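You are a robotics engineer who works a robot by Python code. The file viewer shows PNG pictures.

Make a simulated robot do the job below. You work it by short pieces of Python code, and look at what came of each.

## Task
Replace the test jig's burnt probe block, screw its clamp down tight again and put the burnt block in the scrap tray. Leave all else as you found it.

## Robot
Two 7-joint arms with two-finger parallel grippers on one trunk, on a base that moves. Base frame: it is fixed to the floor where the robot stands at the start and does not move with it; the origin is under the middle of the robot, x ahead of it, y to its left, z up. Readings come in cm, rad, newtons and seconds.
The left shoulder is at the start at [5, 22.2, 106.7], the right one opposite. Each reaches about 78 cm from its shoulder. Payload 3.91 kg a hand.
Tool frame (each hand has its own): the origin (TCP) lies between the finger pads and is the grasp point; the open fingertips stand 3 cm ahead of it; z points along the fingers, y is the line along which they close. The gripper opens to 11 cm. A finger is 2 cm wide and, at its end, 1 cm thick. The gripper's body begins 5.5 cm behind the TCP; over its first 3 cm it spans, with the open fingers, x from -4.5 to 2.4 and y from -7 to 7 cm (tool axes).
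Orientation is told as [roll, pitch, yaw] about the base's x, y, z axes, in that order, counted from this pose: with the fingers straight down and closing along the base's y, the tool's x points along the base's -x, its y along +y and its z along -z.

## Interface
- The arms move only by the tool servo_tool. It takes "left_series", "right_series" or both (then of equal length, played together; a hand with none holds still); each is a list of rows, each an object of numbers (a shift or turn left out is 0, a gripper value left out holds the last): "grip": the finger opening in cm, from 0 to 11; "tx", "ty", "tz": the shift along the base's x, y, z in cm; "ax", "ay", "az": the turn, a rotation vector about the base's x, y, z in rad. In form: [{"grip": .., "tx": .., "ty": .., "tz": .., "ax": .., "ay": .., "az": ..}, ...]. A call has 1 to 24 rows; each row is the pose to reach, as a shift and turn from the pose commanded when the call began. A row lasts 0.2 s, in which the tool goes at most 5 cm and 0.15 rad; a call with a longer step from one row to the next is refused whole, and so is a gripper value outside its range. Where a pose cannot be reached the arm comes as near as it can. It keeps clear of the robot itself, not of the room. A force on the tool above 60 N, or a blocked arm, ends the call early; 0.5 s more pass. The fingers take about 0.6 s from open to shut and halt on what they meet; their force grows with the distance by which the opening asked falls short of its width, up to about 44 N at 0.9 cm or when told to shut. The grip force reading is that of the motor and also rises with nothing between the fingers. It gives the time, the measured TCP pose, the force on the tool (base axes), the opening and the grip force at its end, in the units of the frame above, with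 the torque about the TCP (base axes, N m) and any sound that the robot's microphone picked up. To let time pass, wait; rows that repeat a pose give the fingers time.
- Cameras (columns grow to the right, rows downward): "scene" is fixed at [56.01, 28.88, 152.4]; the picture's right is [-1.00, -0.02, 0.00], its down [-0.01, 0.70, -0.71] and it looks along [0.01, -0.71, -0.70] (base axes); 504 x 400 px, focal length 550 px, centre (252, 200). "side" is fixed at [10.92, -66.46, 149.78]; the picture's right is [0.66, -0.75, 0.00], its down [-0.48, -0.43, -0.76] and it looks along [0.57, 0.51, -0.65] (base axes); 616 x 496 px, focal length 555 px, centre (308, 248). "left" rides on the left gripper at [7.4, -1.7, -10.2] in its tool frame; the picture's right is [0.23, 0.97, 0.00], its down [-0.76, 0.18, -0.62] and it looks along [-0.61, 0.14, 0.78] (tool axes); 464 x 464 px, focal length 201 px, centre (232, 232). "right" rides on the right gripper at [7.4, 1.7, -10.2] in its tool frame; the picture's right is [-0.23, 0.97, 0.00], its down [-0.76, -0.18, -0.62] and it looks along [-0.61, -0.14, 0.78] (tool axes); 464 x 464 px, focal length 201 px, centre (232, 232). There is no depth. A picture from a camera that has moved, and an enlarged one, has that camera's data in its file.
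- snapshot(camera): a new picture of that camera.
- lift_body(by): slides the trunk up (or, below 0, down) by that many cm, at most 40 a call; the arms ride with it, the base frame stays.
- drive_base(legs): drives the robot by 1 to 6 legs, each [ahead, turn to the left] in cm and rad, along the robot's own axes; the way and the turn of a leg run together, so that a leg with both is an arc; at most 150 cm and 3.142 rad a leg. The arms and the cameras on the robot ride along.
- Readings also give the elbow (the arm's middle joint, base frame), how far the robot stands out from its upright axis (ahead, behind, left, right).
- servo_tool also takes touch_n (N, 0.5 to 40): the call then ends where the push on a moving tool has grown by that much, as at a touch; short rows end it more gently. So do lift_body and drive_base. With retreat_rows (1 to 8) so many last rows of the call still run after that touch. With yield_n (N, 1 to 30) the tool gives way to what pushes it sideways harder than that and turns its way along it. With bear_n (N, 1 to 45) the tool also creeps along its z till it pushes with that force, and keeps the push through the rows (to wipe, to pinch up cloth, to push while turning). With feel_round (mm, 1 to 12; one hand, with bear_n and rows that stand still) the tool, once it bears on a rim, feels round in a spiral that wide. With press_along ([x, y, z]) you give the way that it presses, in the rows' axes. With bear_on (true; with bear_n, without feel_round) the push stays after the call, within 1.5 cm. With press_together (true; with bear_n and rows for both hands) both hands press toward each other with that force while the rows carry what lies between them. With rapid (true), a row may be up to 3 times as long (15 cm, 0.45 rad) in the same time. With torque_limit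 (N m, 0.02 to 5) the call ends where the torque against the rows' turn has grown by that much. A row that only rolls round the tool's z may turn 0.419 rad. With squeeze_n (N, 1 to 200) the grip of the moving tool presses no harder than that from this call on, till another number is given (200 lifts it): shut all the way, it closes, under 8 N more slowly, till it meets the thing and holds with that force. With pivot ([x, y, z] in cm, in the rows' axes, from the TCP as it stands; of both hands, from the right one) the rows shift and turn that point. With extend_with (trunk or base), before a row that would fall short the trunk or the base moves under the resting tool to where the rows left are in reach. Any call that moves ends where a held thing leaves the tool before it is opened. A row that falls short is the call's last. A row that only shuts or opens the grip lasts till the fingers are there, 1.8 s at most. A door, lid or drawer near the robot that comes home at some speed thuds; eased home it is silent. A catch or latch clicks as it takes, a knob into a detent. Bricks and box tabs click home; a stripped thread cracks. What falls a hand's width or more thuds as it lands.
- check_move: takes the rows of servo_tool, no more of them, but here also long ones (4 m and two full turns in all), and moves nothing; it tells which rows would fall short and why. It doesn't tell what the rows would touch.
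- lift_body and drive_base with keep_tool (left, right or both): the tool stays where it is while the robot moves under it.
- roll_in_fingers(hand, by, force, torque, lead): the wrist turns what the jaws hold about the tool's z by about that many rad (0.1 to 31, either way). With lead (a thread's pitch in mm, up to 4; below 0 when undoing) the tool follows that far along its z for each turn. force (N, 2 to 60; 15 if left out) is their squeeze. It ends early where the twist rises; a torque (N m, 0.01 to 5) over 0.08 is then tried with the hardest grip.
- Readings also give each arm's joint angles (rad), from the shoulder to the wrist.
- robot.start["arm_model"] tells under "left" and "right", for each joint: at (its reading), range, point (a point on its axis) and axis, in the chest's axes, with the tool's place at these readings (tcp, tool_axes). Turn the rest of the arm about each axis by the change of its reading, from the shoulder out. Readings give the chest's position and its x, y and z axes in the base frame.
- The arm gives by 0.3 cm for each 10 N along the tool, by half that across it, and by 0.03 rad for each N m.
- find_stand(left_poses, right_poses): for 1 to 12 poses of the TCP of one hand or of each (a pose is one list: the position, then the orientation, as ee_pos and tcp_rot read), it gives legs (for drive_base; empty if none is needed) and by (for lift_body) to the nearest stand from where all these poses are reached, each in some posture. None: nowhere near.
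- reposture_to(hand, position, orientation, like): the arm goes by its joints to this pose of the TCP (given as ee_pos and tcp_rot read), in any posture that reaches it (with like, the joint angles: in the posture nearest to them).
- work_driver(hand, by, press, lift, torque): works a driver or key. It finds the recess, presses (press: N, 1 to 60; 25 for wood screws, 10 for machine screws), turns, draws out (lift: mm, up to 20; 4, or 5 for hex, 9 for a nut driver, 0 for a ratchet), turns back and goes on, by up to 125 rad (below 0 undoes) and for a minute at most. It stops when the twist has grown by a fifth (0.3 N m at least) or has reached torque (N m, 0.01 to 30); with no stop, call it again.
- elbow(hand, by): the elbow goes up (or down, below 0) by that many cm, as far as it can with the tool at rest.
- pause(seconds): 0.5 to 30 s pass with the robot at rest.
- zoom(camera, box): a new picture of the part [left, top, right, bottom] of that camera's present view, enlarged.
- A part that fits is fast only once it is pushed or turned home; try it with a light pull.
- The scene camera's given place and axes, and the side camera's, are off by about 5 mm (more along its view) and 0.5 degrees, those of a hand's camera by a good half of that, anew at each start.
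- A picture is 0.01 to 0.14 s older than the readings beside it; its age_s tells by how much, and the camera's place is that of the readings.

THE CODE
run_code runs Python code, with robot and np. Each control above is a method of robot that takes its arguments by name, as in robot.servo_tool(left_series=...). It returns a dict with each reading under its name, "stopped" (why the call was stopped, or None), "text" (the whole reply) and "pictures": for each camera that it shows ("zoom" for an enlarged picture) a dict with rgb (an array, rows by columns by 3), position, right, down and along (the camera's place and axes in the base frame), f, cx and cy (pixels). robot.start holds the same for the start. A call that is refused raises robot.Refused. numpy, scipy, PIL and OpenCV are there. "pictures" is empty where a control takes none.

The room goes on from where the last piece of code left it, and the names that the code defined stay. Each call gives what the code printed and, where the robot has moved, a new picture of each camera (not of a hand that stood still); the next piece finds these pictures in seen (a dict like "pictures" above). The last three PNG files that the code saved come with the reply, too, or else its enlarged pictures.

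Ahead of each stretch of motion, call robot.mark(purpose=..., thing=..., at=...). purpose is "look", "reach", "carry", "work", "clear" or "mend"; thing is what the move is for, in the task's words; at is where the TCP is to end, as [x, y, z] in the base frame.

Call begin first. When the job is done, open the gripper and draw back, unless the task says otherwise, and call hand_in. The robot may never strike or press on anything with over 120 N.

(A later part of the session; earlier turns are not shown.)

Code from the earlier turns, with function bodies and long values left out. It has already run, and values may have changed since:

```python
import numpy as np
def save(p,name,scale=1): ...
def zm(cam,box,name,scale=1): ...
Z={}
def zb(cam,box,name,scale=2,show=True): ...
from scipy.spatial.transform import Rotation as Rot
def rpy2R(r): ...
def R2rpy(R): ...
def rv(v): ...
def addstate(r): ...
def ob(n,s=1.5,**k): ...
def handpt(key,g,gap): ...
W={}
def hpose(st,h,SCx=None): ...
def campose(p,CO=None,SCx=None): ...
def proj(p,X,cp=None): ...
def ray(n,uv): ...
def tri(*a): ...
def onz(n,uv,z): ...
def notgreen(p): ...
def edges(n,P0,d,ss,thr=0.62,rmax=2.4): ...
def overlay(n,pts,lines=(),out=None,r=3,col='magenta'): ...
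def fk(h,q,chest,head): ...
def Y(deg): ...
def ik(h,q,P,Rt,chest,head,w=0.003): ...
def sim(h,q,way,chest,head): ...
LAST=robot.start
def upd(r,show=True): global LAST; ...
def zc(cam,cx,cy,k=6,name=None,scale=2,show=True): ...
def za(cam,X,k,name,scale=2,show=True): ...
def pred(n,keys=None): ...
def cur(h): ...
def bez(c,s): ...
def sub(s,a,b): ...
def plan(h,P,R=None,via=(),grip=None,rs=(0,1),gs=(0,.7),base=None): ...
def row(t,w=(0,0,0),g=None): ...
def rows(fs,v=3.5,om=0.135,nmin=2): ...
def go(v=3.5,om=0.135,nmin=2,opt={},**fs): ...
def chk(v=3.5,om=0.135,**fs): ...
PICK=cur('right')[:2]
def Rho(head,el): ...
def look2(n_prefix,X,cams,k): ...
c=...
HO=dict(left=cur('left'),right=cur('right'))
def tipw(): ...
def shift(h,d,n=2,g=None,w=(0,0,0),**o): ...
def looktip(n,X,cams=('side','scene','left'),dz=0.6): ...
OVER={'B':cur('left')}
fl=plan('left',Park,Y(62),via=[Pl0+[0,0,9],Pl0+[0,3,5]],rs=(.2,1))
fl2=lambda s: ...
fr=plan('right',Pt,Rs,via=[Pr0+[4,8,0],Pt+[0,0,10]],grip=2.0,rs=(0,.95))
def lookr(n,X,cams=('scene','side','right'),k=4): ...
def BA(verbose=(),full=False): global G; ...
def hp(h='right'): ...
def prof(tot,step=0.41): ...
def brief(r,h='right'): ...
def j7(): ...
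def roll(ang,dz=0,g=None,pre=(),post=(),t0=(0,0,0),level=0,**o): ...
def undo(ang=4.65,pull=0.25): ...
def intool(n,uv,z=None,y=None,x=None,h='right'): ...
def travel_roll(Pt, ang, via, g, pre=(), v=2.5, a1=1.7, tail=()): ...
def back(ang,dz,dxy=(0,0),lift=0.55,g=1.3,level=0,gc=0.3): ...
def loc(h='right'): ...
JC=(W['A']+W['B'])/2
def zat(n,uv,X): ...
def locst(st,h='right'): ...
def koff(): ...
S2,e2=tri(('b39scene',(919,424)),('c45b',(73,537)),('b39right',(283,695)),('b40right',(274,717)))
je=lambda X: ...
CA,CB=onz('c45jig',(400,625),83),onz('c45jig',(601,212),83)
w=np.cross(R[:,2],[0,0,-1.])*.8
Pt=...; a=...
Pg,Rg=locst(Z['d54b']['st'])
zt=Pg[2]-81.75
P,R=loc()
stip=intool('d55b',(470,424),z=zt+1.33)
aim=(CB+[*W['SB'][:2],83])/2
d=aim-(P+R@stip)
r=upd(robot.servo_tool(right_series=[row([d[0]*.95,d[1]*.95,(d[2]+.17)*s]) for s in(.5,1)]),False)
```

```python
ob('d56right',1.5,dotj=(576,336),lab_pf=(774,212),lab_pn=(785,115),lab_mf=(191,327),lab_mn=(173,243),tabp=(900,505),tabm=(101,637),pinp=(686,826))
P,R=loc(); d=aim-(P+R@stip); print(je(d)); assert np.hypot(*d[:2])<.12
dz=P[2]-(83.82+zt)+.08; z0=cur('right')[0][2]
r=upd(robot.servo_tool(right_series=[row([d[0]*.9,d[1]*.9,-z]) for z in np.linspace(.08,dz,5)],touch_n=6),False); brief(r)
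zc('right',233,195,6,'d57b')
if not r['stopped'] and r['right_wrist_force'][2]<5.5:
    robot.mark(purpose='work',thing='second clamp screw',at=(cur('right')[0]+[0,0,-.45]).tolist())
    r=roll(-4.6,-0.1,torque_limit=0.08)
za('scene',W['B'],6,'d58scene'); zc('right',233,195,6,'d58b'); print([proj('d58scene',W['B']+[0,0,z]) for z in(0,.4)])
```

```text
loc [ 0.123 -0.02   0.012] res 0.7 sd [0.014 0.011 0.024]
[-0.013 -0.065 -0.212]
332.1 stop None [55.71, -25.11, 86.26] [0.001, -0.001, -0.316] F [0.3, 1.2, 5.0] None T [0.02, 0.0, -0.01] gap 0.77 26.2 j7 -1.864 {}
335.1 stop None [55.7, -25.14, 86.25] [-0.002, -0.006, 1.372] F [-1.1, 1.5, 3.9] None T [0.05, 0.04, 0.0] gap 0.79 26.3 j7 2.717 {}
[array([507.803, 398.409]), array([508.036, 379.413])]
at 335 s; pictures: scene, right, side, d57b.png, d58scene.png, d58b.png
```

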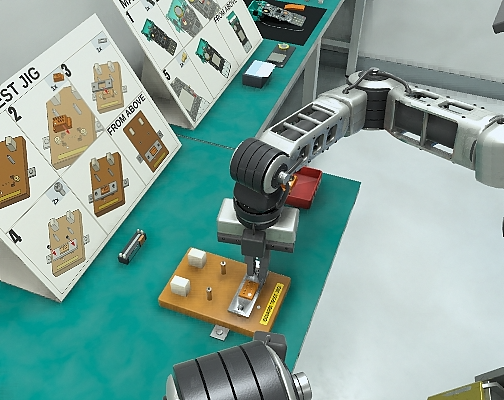

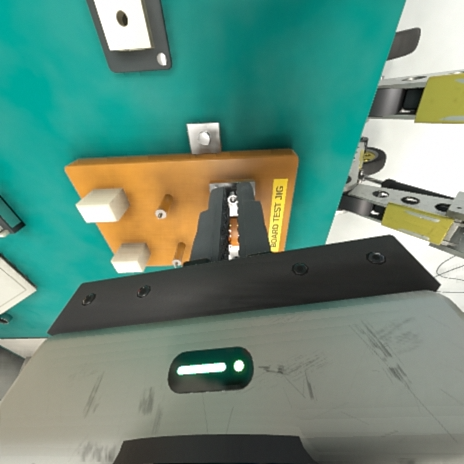

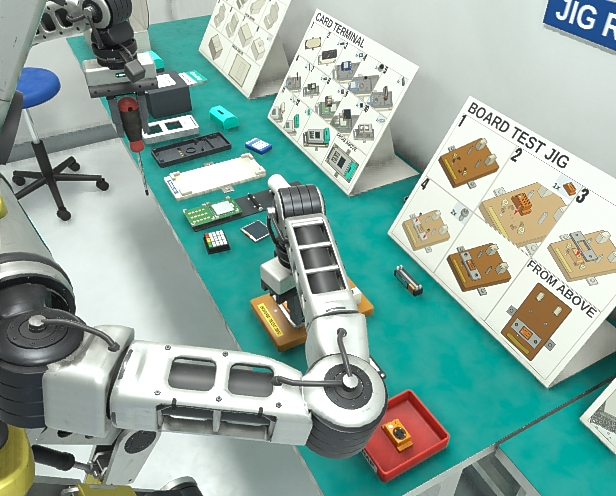

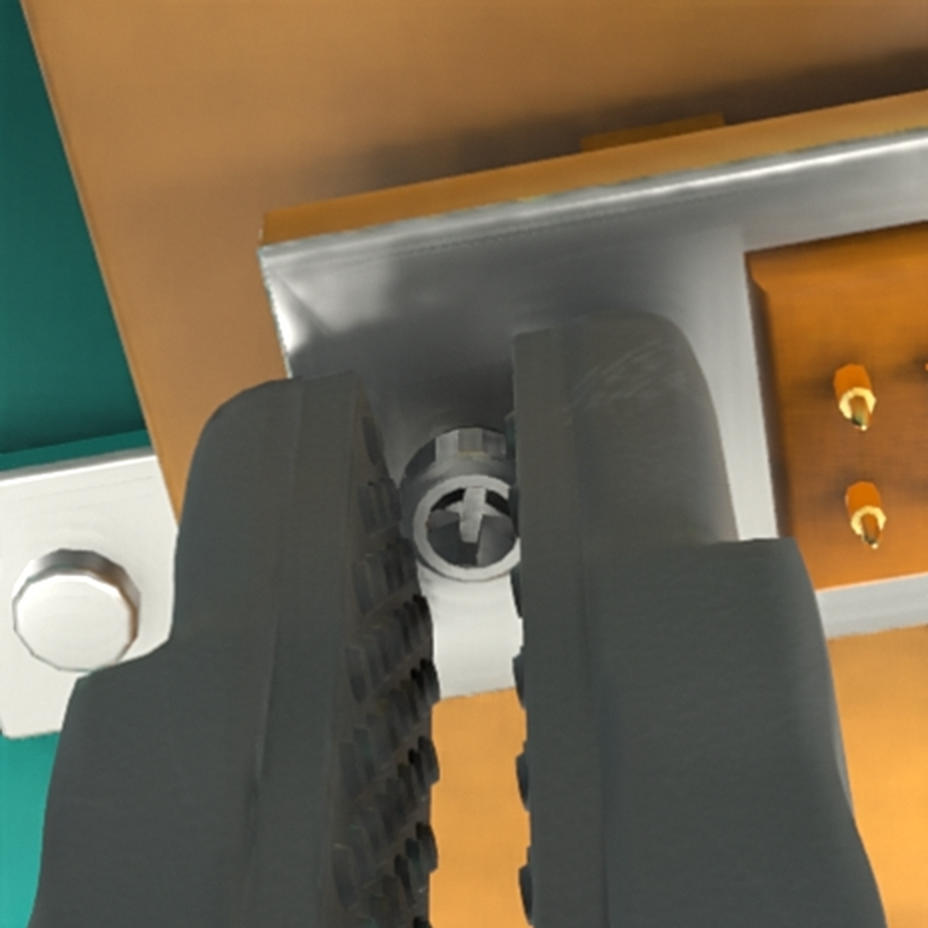

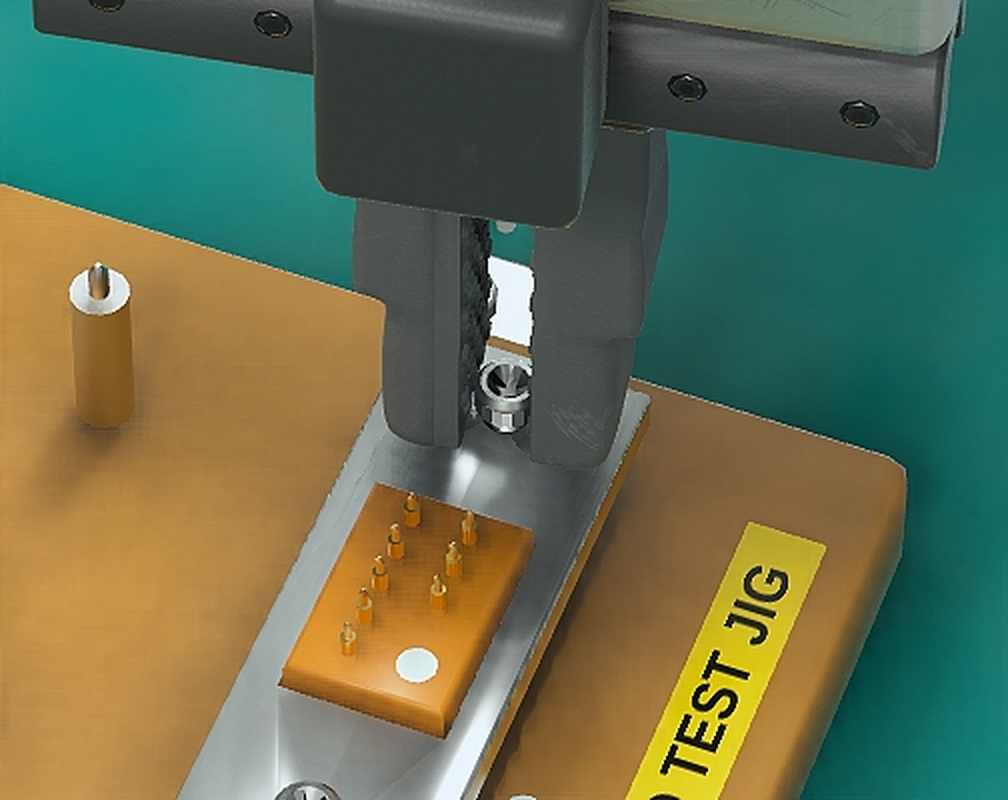

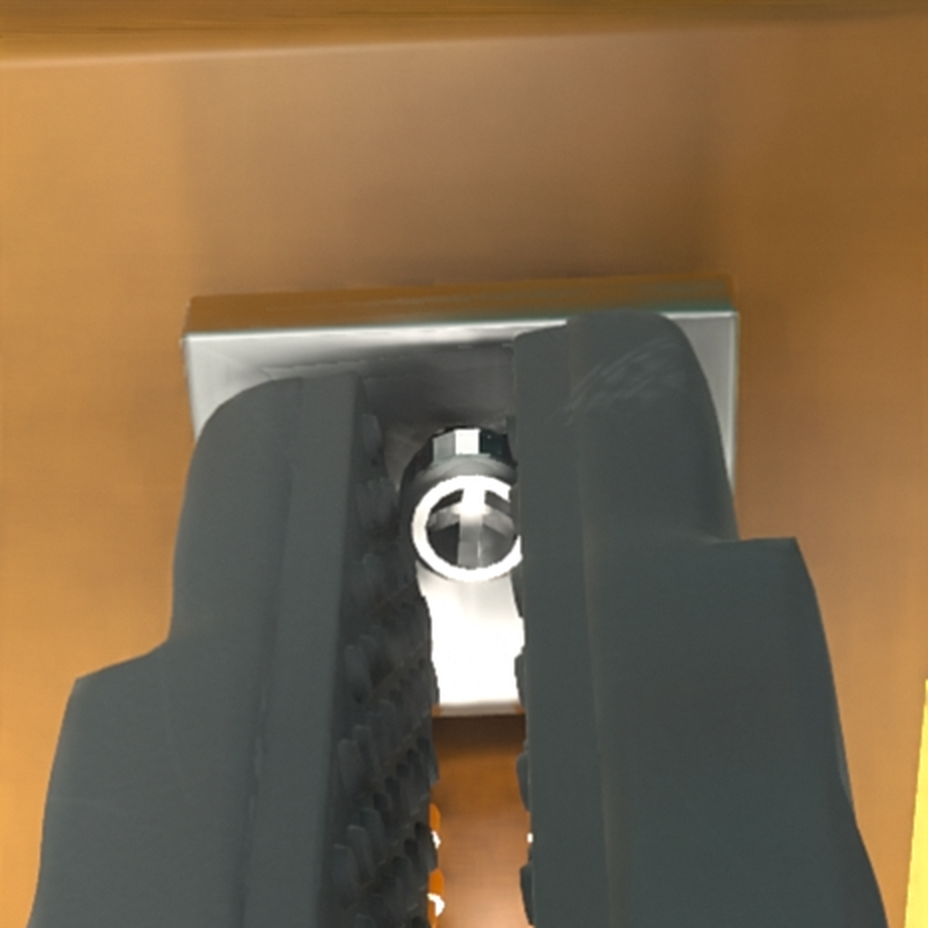

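```python
for i in range(4):
    r=back(j7()+1.87,[0.17,0,0,0][i],lift=0.66 if i==0 else 0.55,level=0.5 if i==0 else 0)
    if r['stopped'] or not 0.7<r['right_finger_gap']<0.95: break
    r=roll(-4.65,-0.06,torque_limit=0.07)
    if r['stopped'] or np.linalg.norm(r['right_wrist_force'])>8: break
za('scene',W['B'],6,'d59scene'); zc('right',233,195,6,'d59b')
```

```text
340.0 stop None [55.72, -25.12, 86.23] [0.004, -0.003, -0.329] F [3.3, 2.2, -0.7] None T [0.06, -0.04, -0.01] gap 0.79 33.8 j7 -1.855 {}
343.0 stop None [55.62, -25.09, 86.17] [-0.005, -0.003, 1.304] F [-0.2, 2.7, -0.3] None T [0.02, -0.07, -0.01] gap 0.76 34.0 j7 2.786 {}
347.3 stop None [55.69, -25.12, 86.22] [-0.001, 0.002, -0.32] F [0.1, 3.1, 3.3] None T [0.02, 0.03, 0.03] gap 0.76 34.1 j7 -1.866 {}
350.4 stop None [55.79, -25.15, 86.23] [0.003, 0.003, 1.313] F [0.1, 2.7, 1.2] None T [0.08, 0.02, 0.01] gap 0.76 34.3 j7 2.775 {}
355.0 stop None [55.69, -25.17, 86.23] [0.0, -0.003, -0.326] F [0.1, 1.3, -0.4] None T [0.02, -0.01, 0.02] gap 0.76 33.9 j7 -1.859 {}
358.0 stop None [55.69, -25.01, 86.02] [-0.005, -0.001, 1.306] F [-0.1, 4.2, -0.1] None T [0.15, -0.02, 0.01] gap 0.76 33.6 j7 2.782 {}
362.8 stop None [55.67, -25.06, 85.98] [0.0, 0.005, -0.326] F [0.1, 0.4, 0.0] None T [-0.07, 0.04, 0.0] gap 0.81 33.3 j7 -1.859 {}
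365.8 stop None [55.68, -25.0, 85.92] [-0.003, -0.002, 1.303] F [2.1, 2.9, -0.3] None T [0.05, -0.1, 0.01] gap 0.8 33.0 j7 2.78 {}
at 366 s; pictures: scene, right, side, d59scene.png, d59b.png
```

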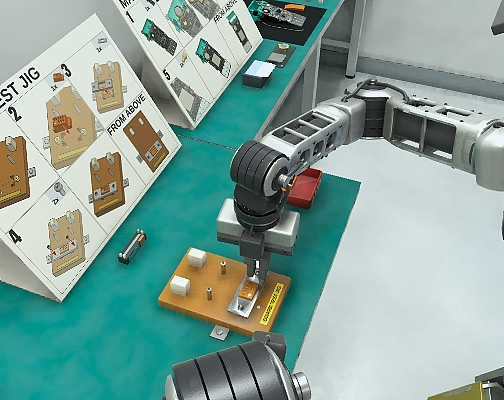

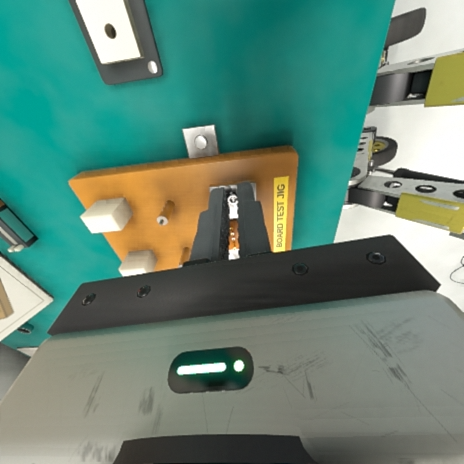

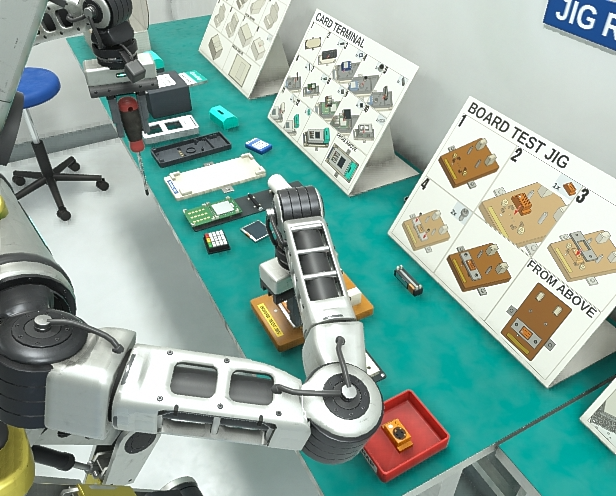

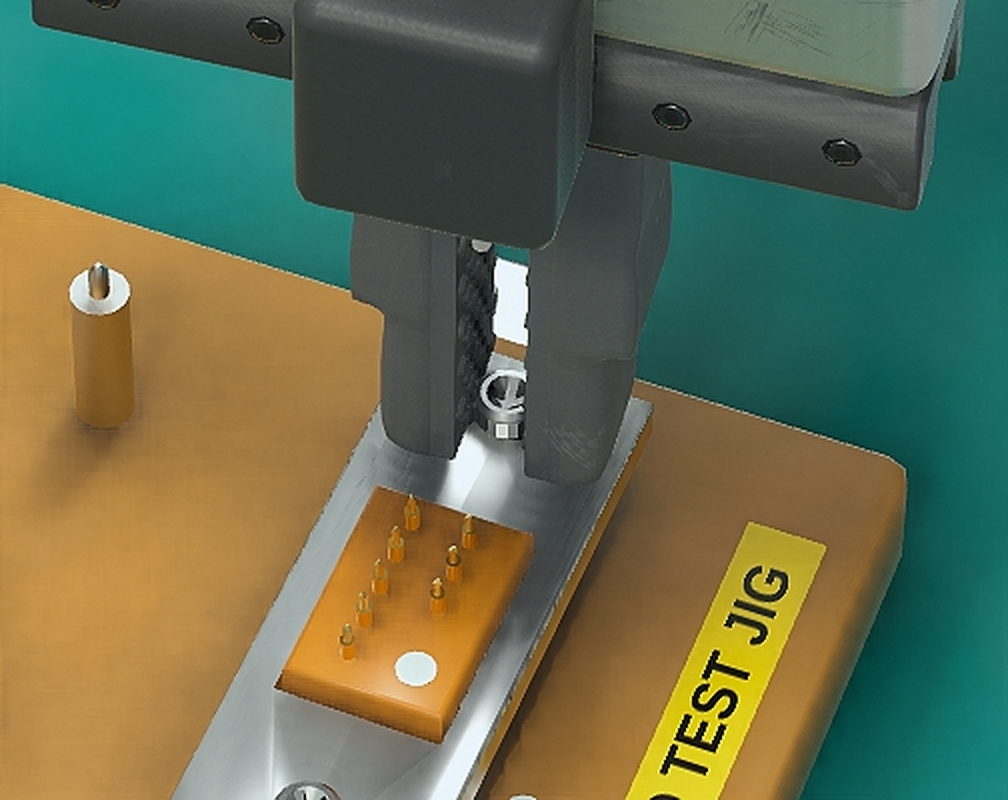

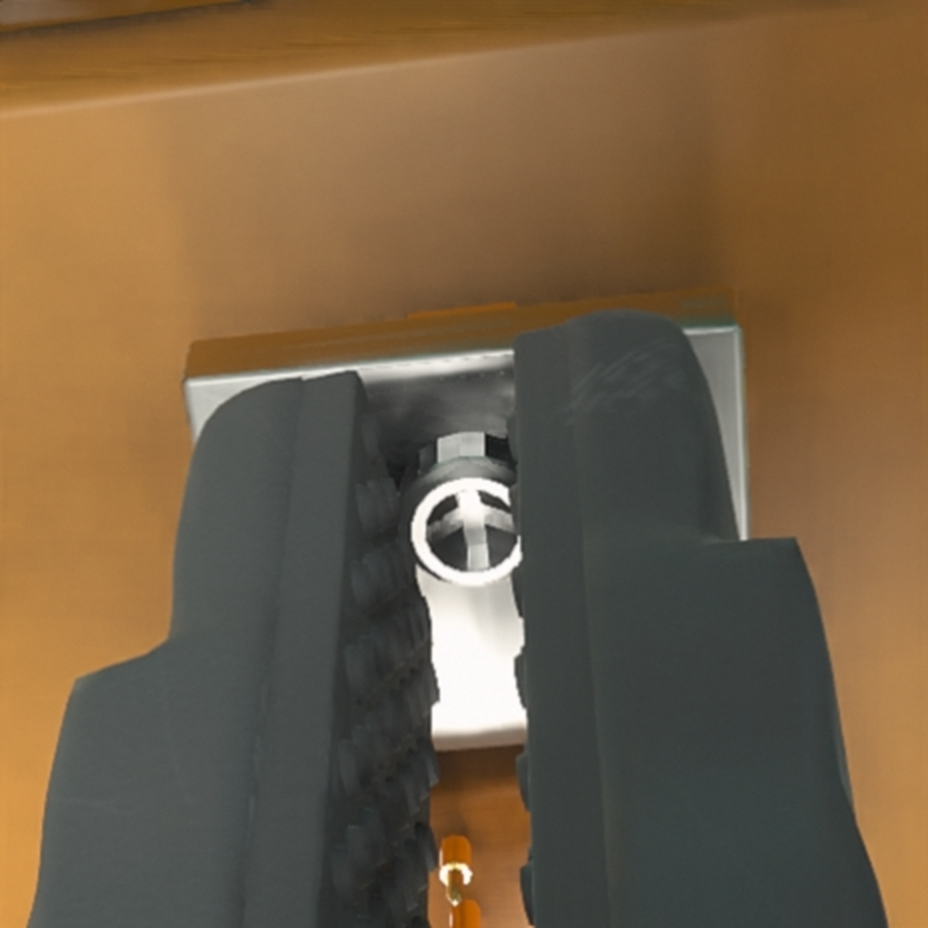

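```python
r=back(j7()+1.87,0.08,(.01,.03),lift=0.6)
if not r['stopped'] and 0.7<r['right_finger_gap']<0.95: r=roll(-4.7,-0.05,torque_limit=0.07)
za('scene',W['B'],6,'d60scene'); za('scene',JC,6,'d60jig')
print([proj('d60jig',W['A']+[0,0,z]) for z in(0,.1)])
```

```text
370.6 stop None [55.55, -25.05, 86.11] [0.003, 0.002, -0.327] F [-0.6, 3.2, 0.5] None T [0.03, 0.01, 0.0] gap 0.8 33.8 j7 -1.857 {}
373.6 stop None [55.55, -25.07, 86.1] [-0.004, -0.002, 1.251] F [0.5, 3.6, 2.3] None T [0.08, 0.03, 0.0] gap 0.74 32.4 j7 2.829 {}
[array([403.053, 607.971]), array([402.943, 603.316])]
at 374 s; pictures: scene, side, d60scene.png, d60jig.png
```

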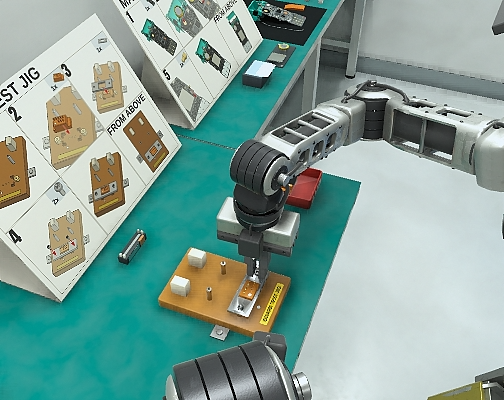

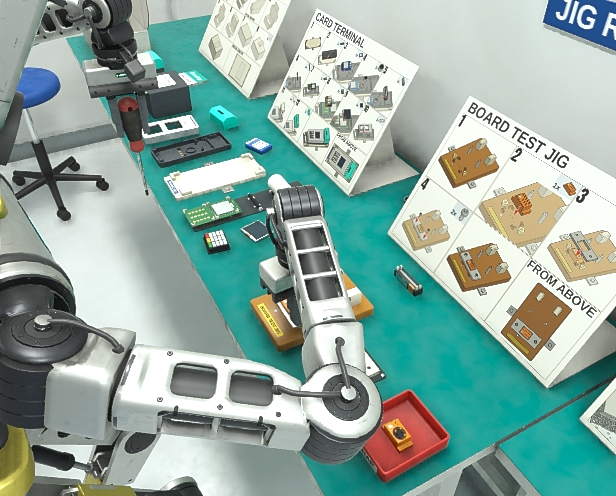

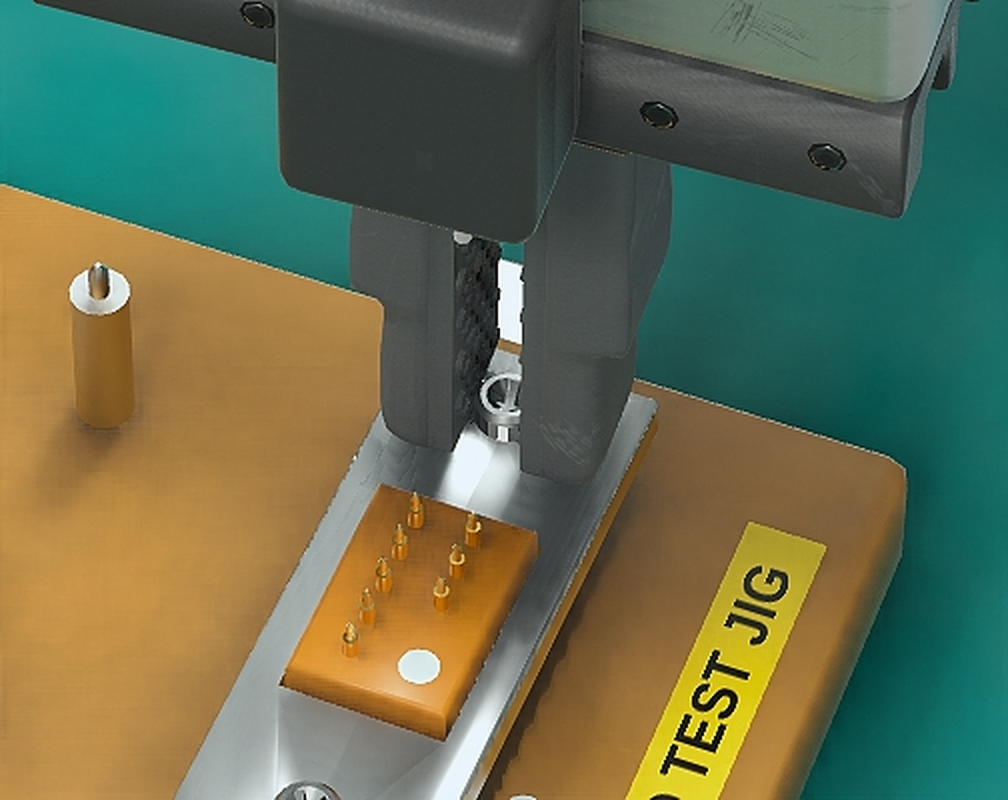

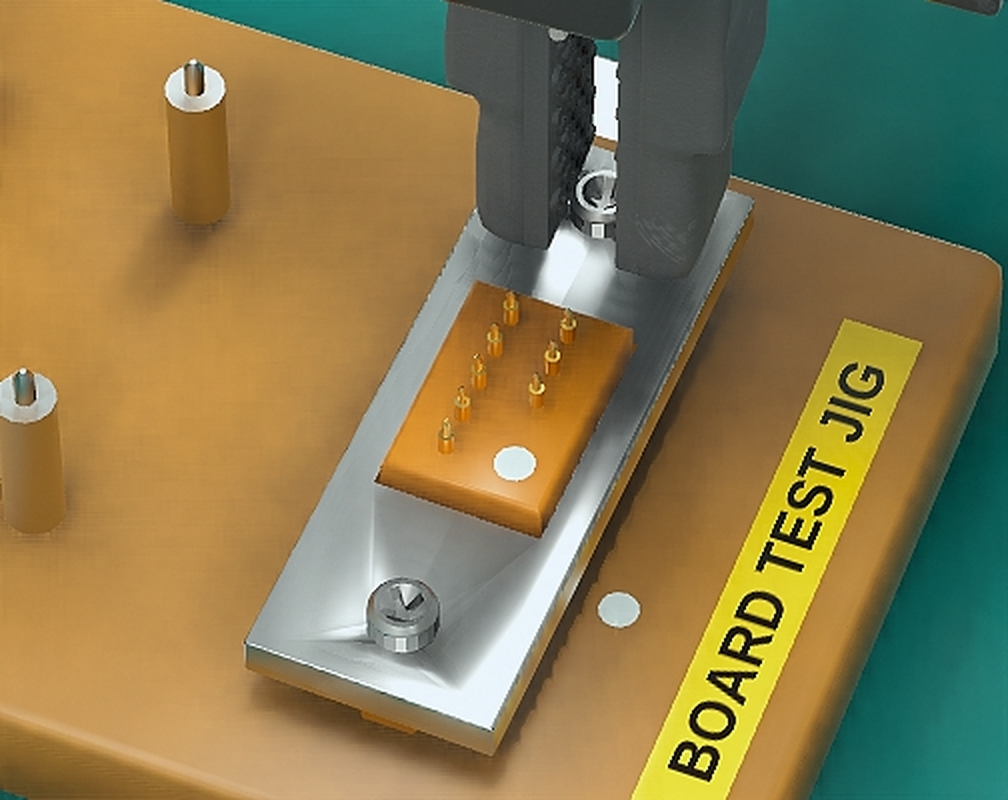

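```python
print(HO, PICK, OVER)
print(cur('left'),cur('right'))
```

```text
{'left': (array([ 59.38, -20.39, 102.7 ]), array([[-0.352, -0.885, -0.305],
       [-0.676,  0.466, -0.572],
       [ 0.648,  0.005, -0.762]]), 3.25), 'right': (array([ 57.2 , -24.35, 100.46]), array([[ 0.305,  0.884,  0.354],
       [ 0.565, -0.468,  0.679],
       [ 0.766, -0.007, -0.642]]), 2.6)} (array([ 68.76, -45.76,  83.38]), array([[ 0.57 ,  0.821,  0.028],
       [ 0.82 , -0.571,  0.033],
       [ 0.043,  0.004, -0.999]])) {'B': (array([ 55.58, -25.25, 100.58]), array([[-0.471, -0.882,  0.001],
       [-0.882,  0.471,  0.005],
       [-0.005,  0.002, -1.   ]]), 3.25), 'A': (array([ 58.16, -18.69, 100.43]), array([[-0.467, -0.884,  0.002],
       [-0.884,  0.467, -0.003],
       [ 0.002, -0.003, -1.   ]]), 3.24)}
(array([ 57.04,  15.88, 104.46]), array([[-0.47 , -0.883, -0.001],
       [-0.883,  0.47 ,  0.007],
       [-0.006,  0.004, -1.   ]]), 3.26) (array([ 55.55, -25.07,  86.1 ]), array([[-0.314, -0.949,  0.004],
       [-0.949,  0.314,  0.001],
       [-0.002, -0.004, -1.   ]]), 0.74)
at 374 s; pictures: none, as the robot has not moved
```

```python
print(LAST['text'][:1500])
s=robot.snapshot(camera='side')['pictures']['side']; save(s,'cs.png',2)
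s=robot.snapshot(camera='scene')['pictures']['scene']; save(s,'cc.png',2)
za('scene',np.r_[JC[:2],83],6,'cz')
```

```text
clock: 373.6
left_ee_pos: [57.04, 15.88, 104.46]
left_tcp_rot: [0.004, -0.006, 1.082]
left_wrist_force: [0.0, -0.2, -0.4]
left_torque: [-0.02, 0.0, 0.03]
left_finger_gap: 3.26
left_finger_force: 44.0
left_joint angles: [2.122, 1.065, -1.59, 2.023, -1.115, 1.868, -0.836]
left_elbow: [45.89, 40.98, 114.59]
right_ee_pos: [55.55, -25.07, 86.1]
right_tcp_rot: [-0.004, -0.002, 1.251]
right_wrist_force: [0.5, 3.6, 2.3]
right_torque: [0.08, 0.03, 0.0]
right_finger_gap: 0.74
right_finger_force: 32.4
right_joint angles: [1.236, 0.712, -1.189, 1.92, -1.761, 1.799, 2.829]
right_elbow: [37.29, -46.74, 98.82]
right joints allow a turn about the tool's z of: [0.175, -5.76]
trunk travel left (down, up): [-30.2, 18.1]
robot x, y, heading: [18.4, -1.76, -0.199]
stands out: [47.1, 29.3, 53.5, 47.0]
chest position: [18.21, -1.78, 106.01]
chest axes: [[0.9804, -0.1972, 0.0002], [0.1972, 0.9804, -0.0003], [-0.0001, 0.0004, 1.0]]
at 374 s; pictures: cs.png, cc.png, cz.png
```

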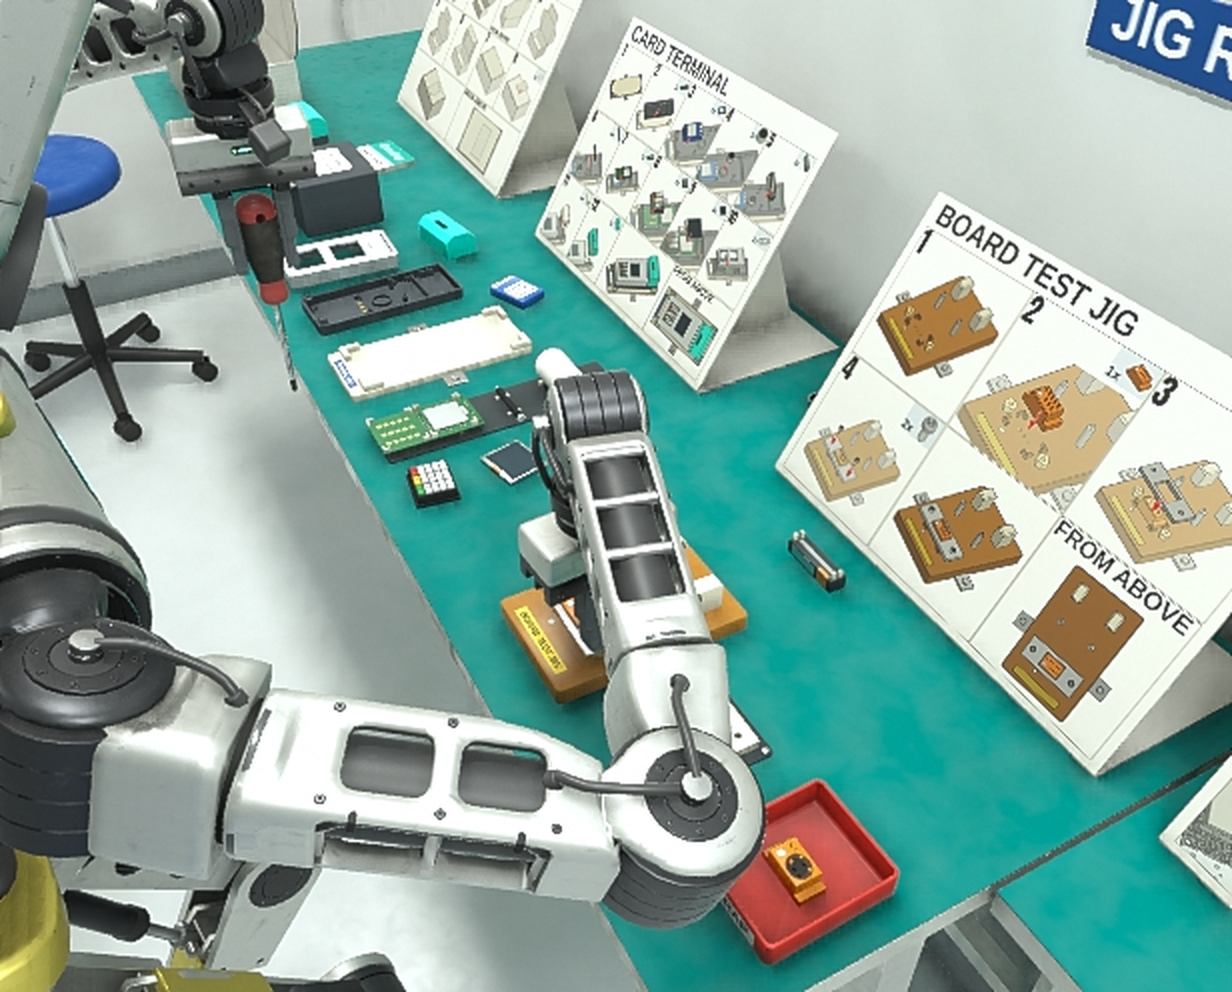

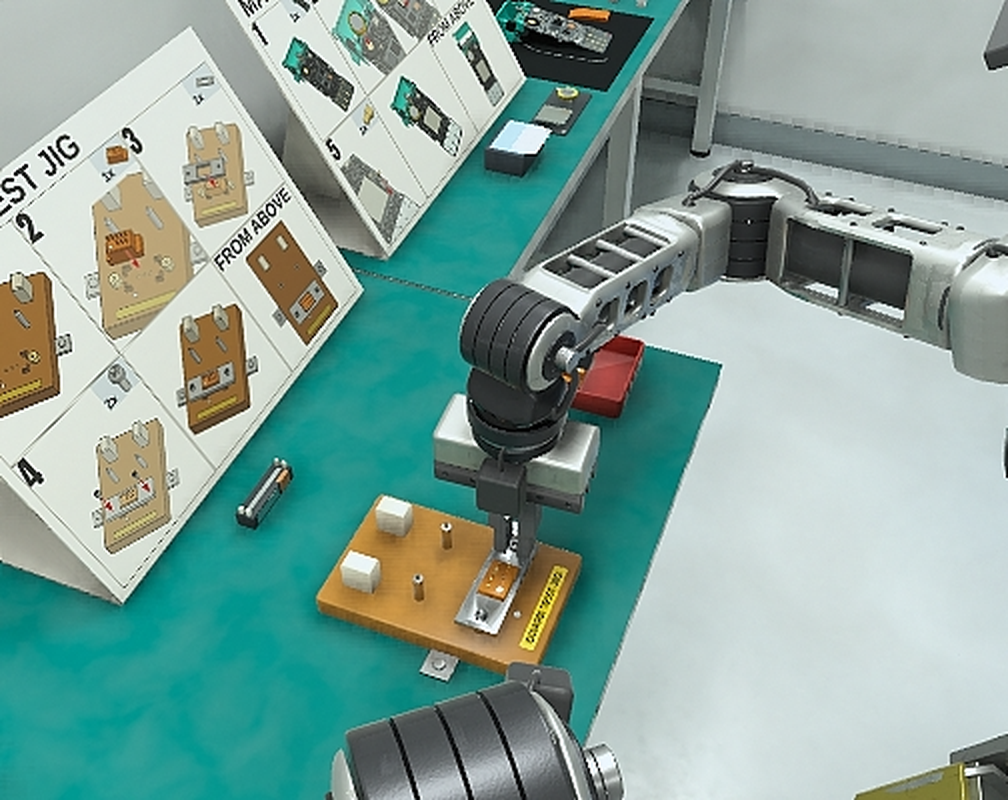

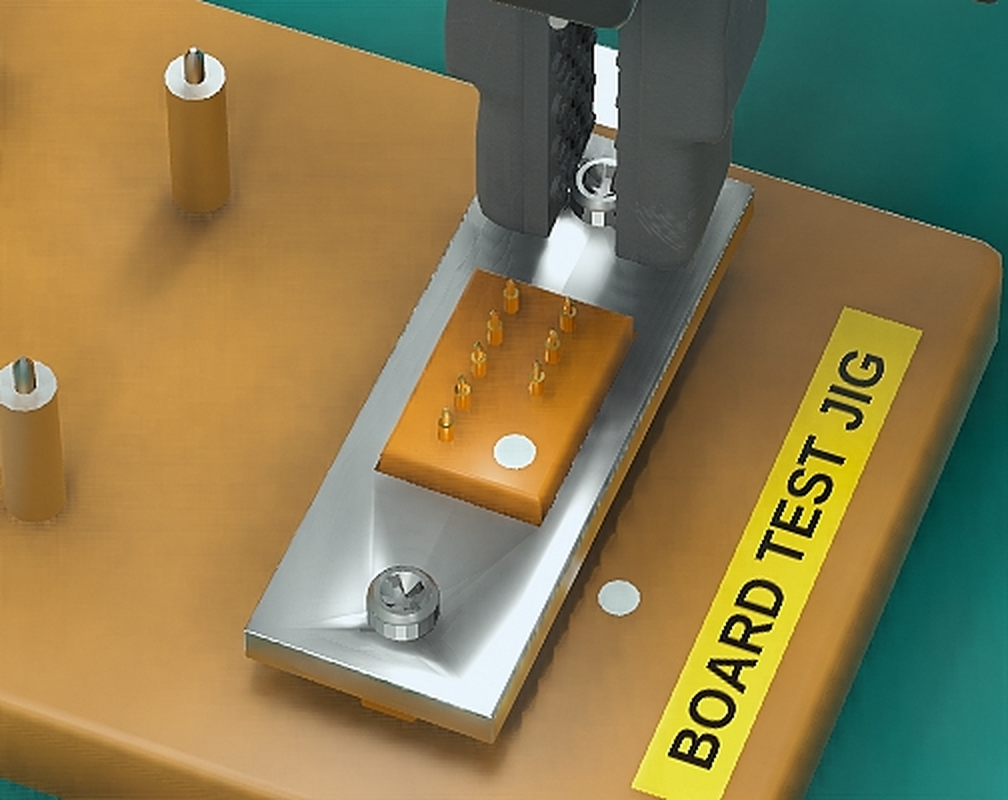

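```python
Pw=np.array([50.8,-41.9,100.5]); Rw=Rho(62,50)[0]
P0,R0,_=cur('right')
y0=1.251; y1=np.radians(242)
def Rpath(s): return rpy2R([0,np.radians(50)*sub(s,.35,1),y0+(y1-y0)*s])
print(np.abs(Rpath(1)-Rw).max())
# first stretch: open, rise and begin to unwind
s1=0.2
P1=P0+[0,-0.5,6.0]
rs=[row([0,0,0],g=1.5),row([0,0,0.5],g=1.5),row([0,0,1.5],g=1.5)]
for i,(z,s) in enumerate(zip([2.7,3.8,4.8,5.5,6.0],[0.025,0.07,0.118,0.165,0.2])):
    rs.append(row([0,-0.1*(i+1),z],Rot.from_matrix(Rpath(s)@R0.T).as_rotvec(),1.5+0.2*i))
robot.mark(purpose='clear',thing='clamp screw',at=list(Pw))
r=upd(robot.servo_tool(right_series=rs),False); brief(r)
assert r['stopped'] is None
P1,R1,g1=cur('right')
fr=lambda s:(bez([P1,P1+[0,-2,5],Pw],s)-P1,Rot.from_matrix(Rpath(s1+(1-s1)*s)@R1.T).as_rotvec(),2.3+2.7*sub(s,0,.6))
PA=np.array([58.14,-18.70,100.72])
fl=plan('left',PA,Y(62),via=[PA+[0,0,4.0],PA+[0,0,3.0]])
a=rows(dict(left=fl,right=fr),3.5,0.14); print(len(a['left_series'])); c=robot.check_move(**a); print(c['text'])
```

```text
1.0443628597731398
Traceback (most recent call last):
  File "code87", line 13, in <module>
    r=upd(robot.servo_tool(right_series=rs),False); brief(r)
          ~~~~~~~~~~~~~~~~^^^^^^^^^^^^^^^^^
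Refused: row 4 steps farther than a row can; nothing moved
at 374 s; pictures: scene, side
```

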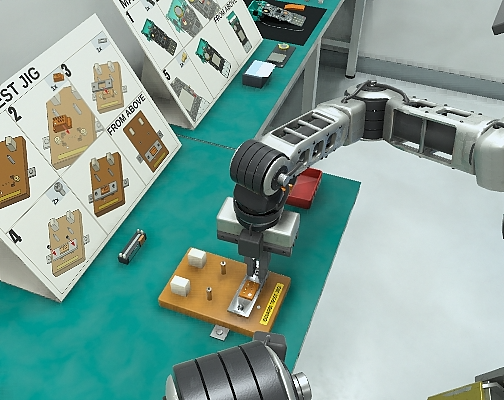

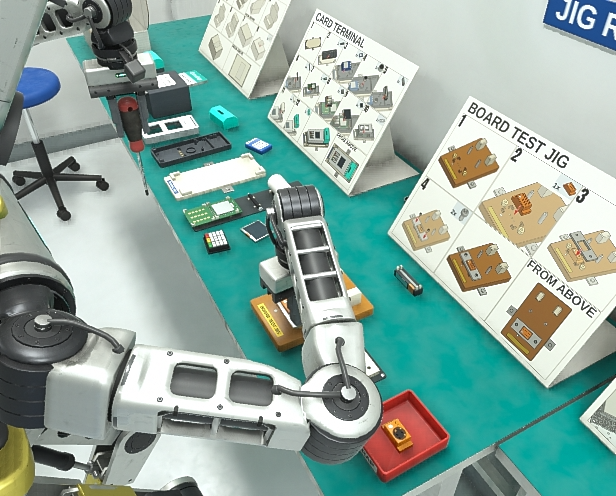

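```python
print(Rpath(0),R0,Rpath(1),Rw,sep='\n')
```

```text
[[ 0.802 -0.597  0.001]
 [-0.597 -0.802  0.004]
 [-0.002 -0.004 -1.   ]]
[[-0.314 -0.949  0.004]
 [-0.949  0.314  0.001]
 [-0.002 -0.004 -1.   ]]
[[-0.743  0.565  0.359]
 [ 0.625  0.394  0.674]
 [ 0.24   0.725 -0.646]]
[[ 0.302  0.883  0.36 ]
 [ 0.568 -0.469  0.676]
 [ 0.766  0.    -0.643]]
at 374 s; pictures: none, as the robot has not moved
```

```python
R0=np.diag([-1.,1,-1])
import types,dis
used=set()
for k,v in list(globals().items()):
    if isinstance(v,types.FunctionType) and v.__globals__ is globals():
        st=[v.__code__]
        while st:
            c=st.pop()
            for ins in dis.get_instructions(c):
                if ins.opname=='LOAD_GLOBAL' and ins.argval in ('P0','P1','R1','y0','y1','s1','s','Pw','Rw','rs','z','i','f','fn','PA','fr','fl','a','c','k','v','st'): used.add((k,ins.argval))
            st+=[x for x in c.co_consts if isinstance(x,types.CodeType)]
print(used)
print(np.abs(Rpath(1)-Rw).max(), np.abs(Rpath(0)-cur('right')[1]).max(), np.abs(Y(62)-cur('left')[1]).max())
Pa,Ra,_=cur('right')
rs=[row([0,0,0],g=1.5),row([0,0,0.5],g=1.5),row([0,0,1.5],g=1.5)]
for i,(z,s) in enumerate(zip([2.7,3.8,4.8,5.5,6.0],[0.025,0.07,0.118,0.165,0.2])):
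    rs.append(row([0,-0.1*(i+1),z],Rot.from_matrix(Rpath(s)@Ra.T).as_rotvec(),1.5+0.2*i))
print(robot.check_move(right_series=rs)['text'])
```

```text
{('Rpath', 'y1'), ('Rpath', 'y0'), ('fl2', 'fl')}
3.3306690738754696e-16 0.0044259287342598925 0.007175567050940856
every row is in reach
at 374 s; pictures: scene, side
```

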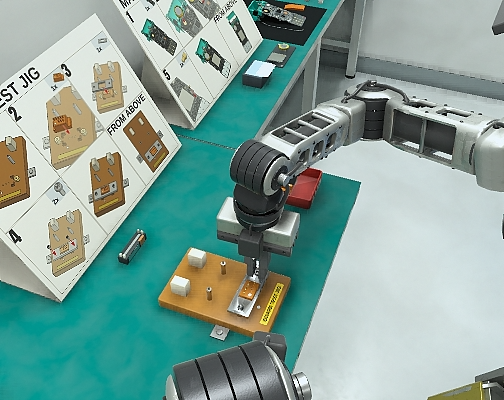

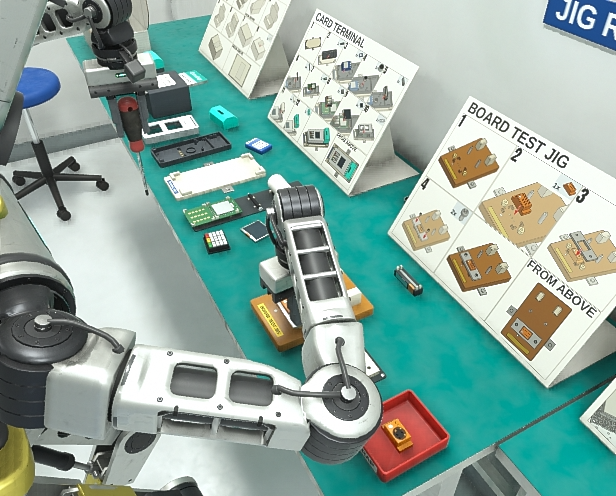

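```python
robot.mark(purpose='clear',thing='clamp screw',at=list(Pw))
r=upd(robot.servo_tool(right_series=rs),False); brief(r)
assert r['stopped'] is None
Pb,Rb,g1=cur('right')
fr=lambda s:(bez([Pb,Pb+[0,-3,5],Pw],s)-Pb,Rot.from_matrix(Rpath(0.2+0.8*s)@Rb.T).as_rotvec(),2.3+2.7*sub(s,0,.6))
PA=np.array([58.14,-18.70,100.72])
fl=plan('left',PA,Y(62),via=[PA+[0,12,4.0],PA+[0,0,3.0]])
a=rows(dict(left=fl,right=fr),3.5,0.14); print(len(a['left_series'])); c=robot.check_move(**a); print(c['text'])
if 'every row is in reach' in c['text']:
    robot.mark(purpose='carry',thing='screwdriver to the clamp screw',at=list(PA))
    r=upd(robot.servo_tool(**a))
    looktip('tA',W['A']+[0,0,0.11],('side','right','left'),0.6); print(tipw())
```

```text
376.0 stop None [55.64, -25.71, 92.04] [0.003, 0.006, 1.855] F [0.0, -0.6, 0.6] None T [0.03, 0.0, 0.02] gap 2.35 0.1 j7 2.244 {}
21
every row is in reach
stopped: None
left [58.23, -18.7, 100.71] [0.003, 0.001, 1.083] F [0.3, -0.5, -0.3] T [-0.01, 0.0, 0.01] gap 3.26 43.7 q [1.974, -0.066, -1.642, 1.208, -1.157, 1.625, -0.588]
right [50.91, -41.79, 100.59] [-0.003, 0.874, -2.065] F [0.0, 0.4, 0.1] T [0.02, -0.02, 0.0] gap 4.95 0.1 q [1.396, 1.536, -1.168, 1.785, -0.784, 1.323, -1.031]
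side want [611.089 460.281] X [612.424 490.564]
right want [447.76  428.923] X [460.853 460.202]
left want [464.753 483.945] X [464.287 467.379]
[ 58.198 -18.537  84.11 ]
at 381 s; pictures: scene, right, left, side, tAside.png, tAright.png, tAleft.png
```

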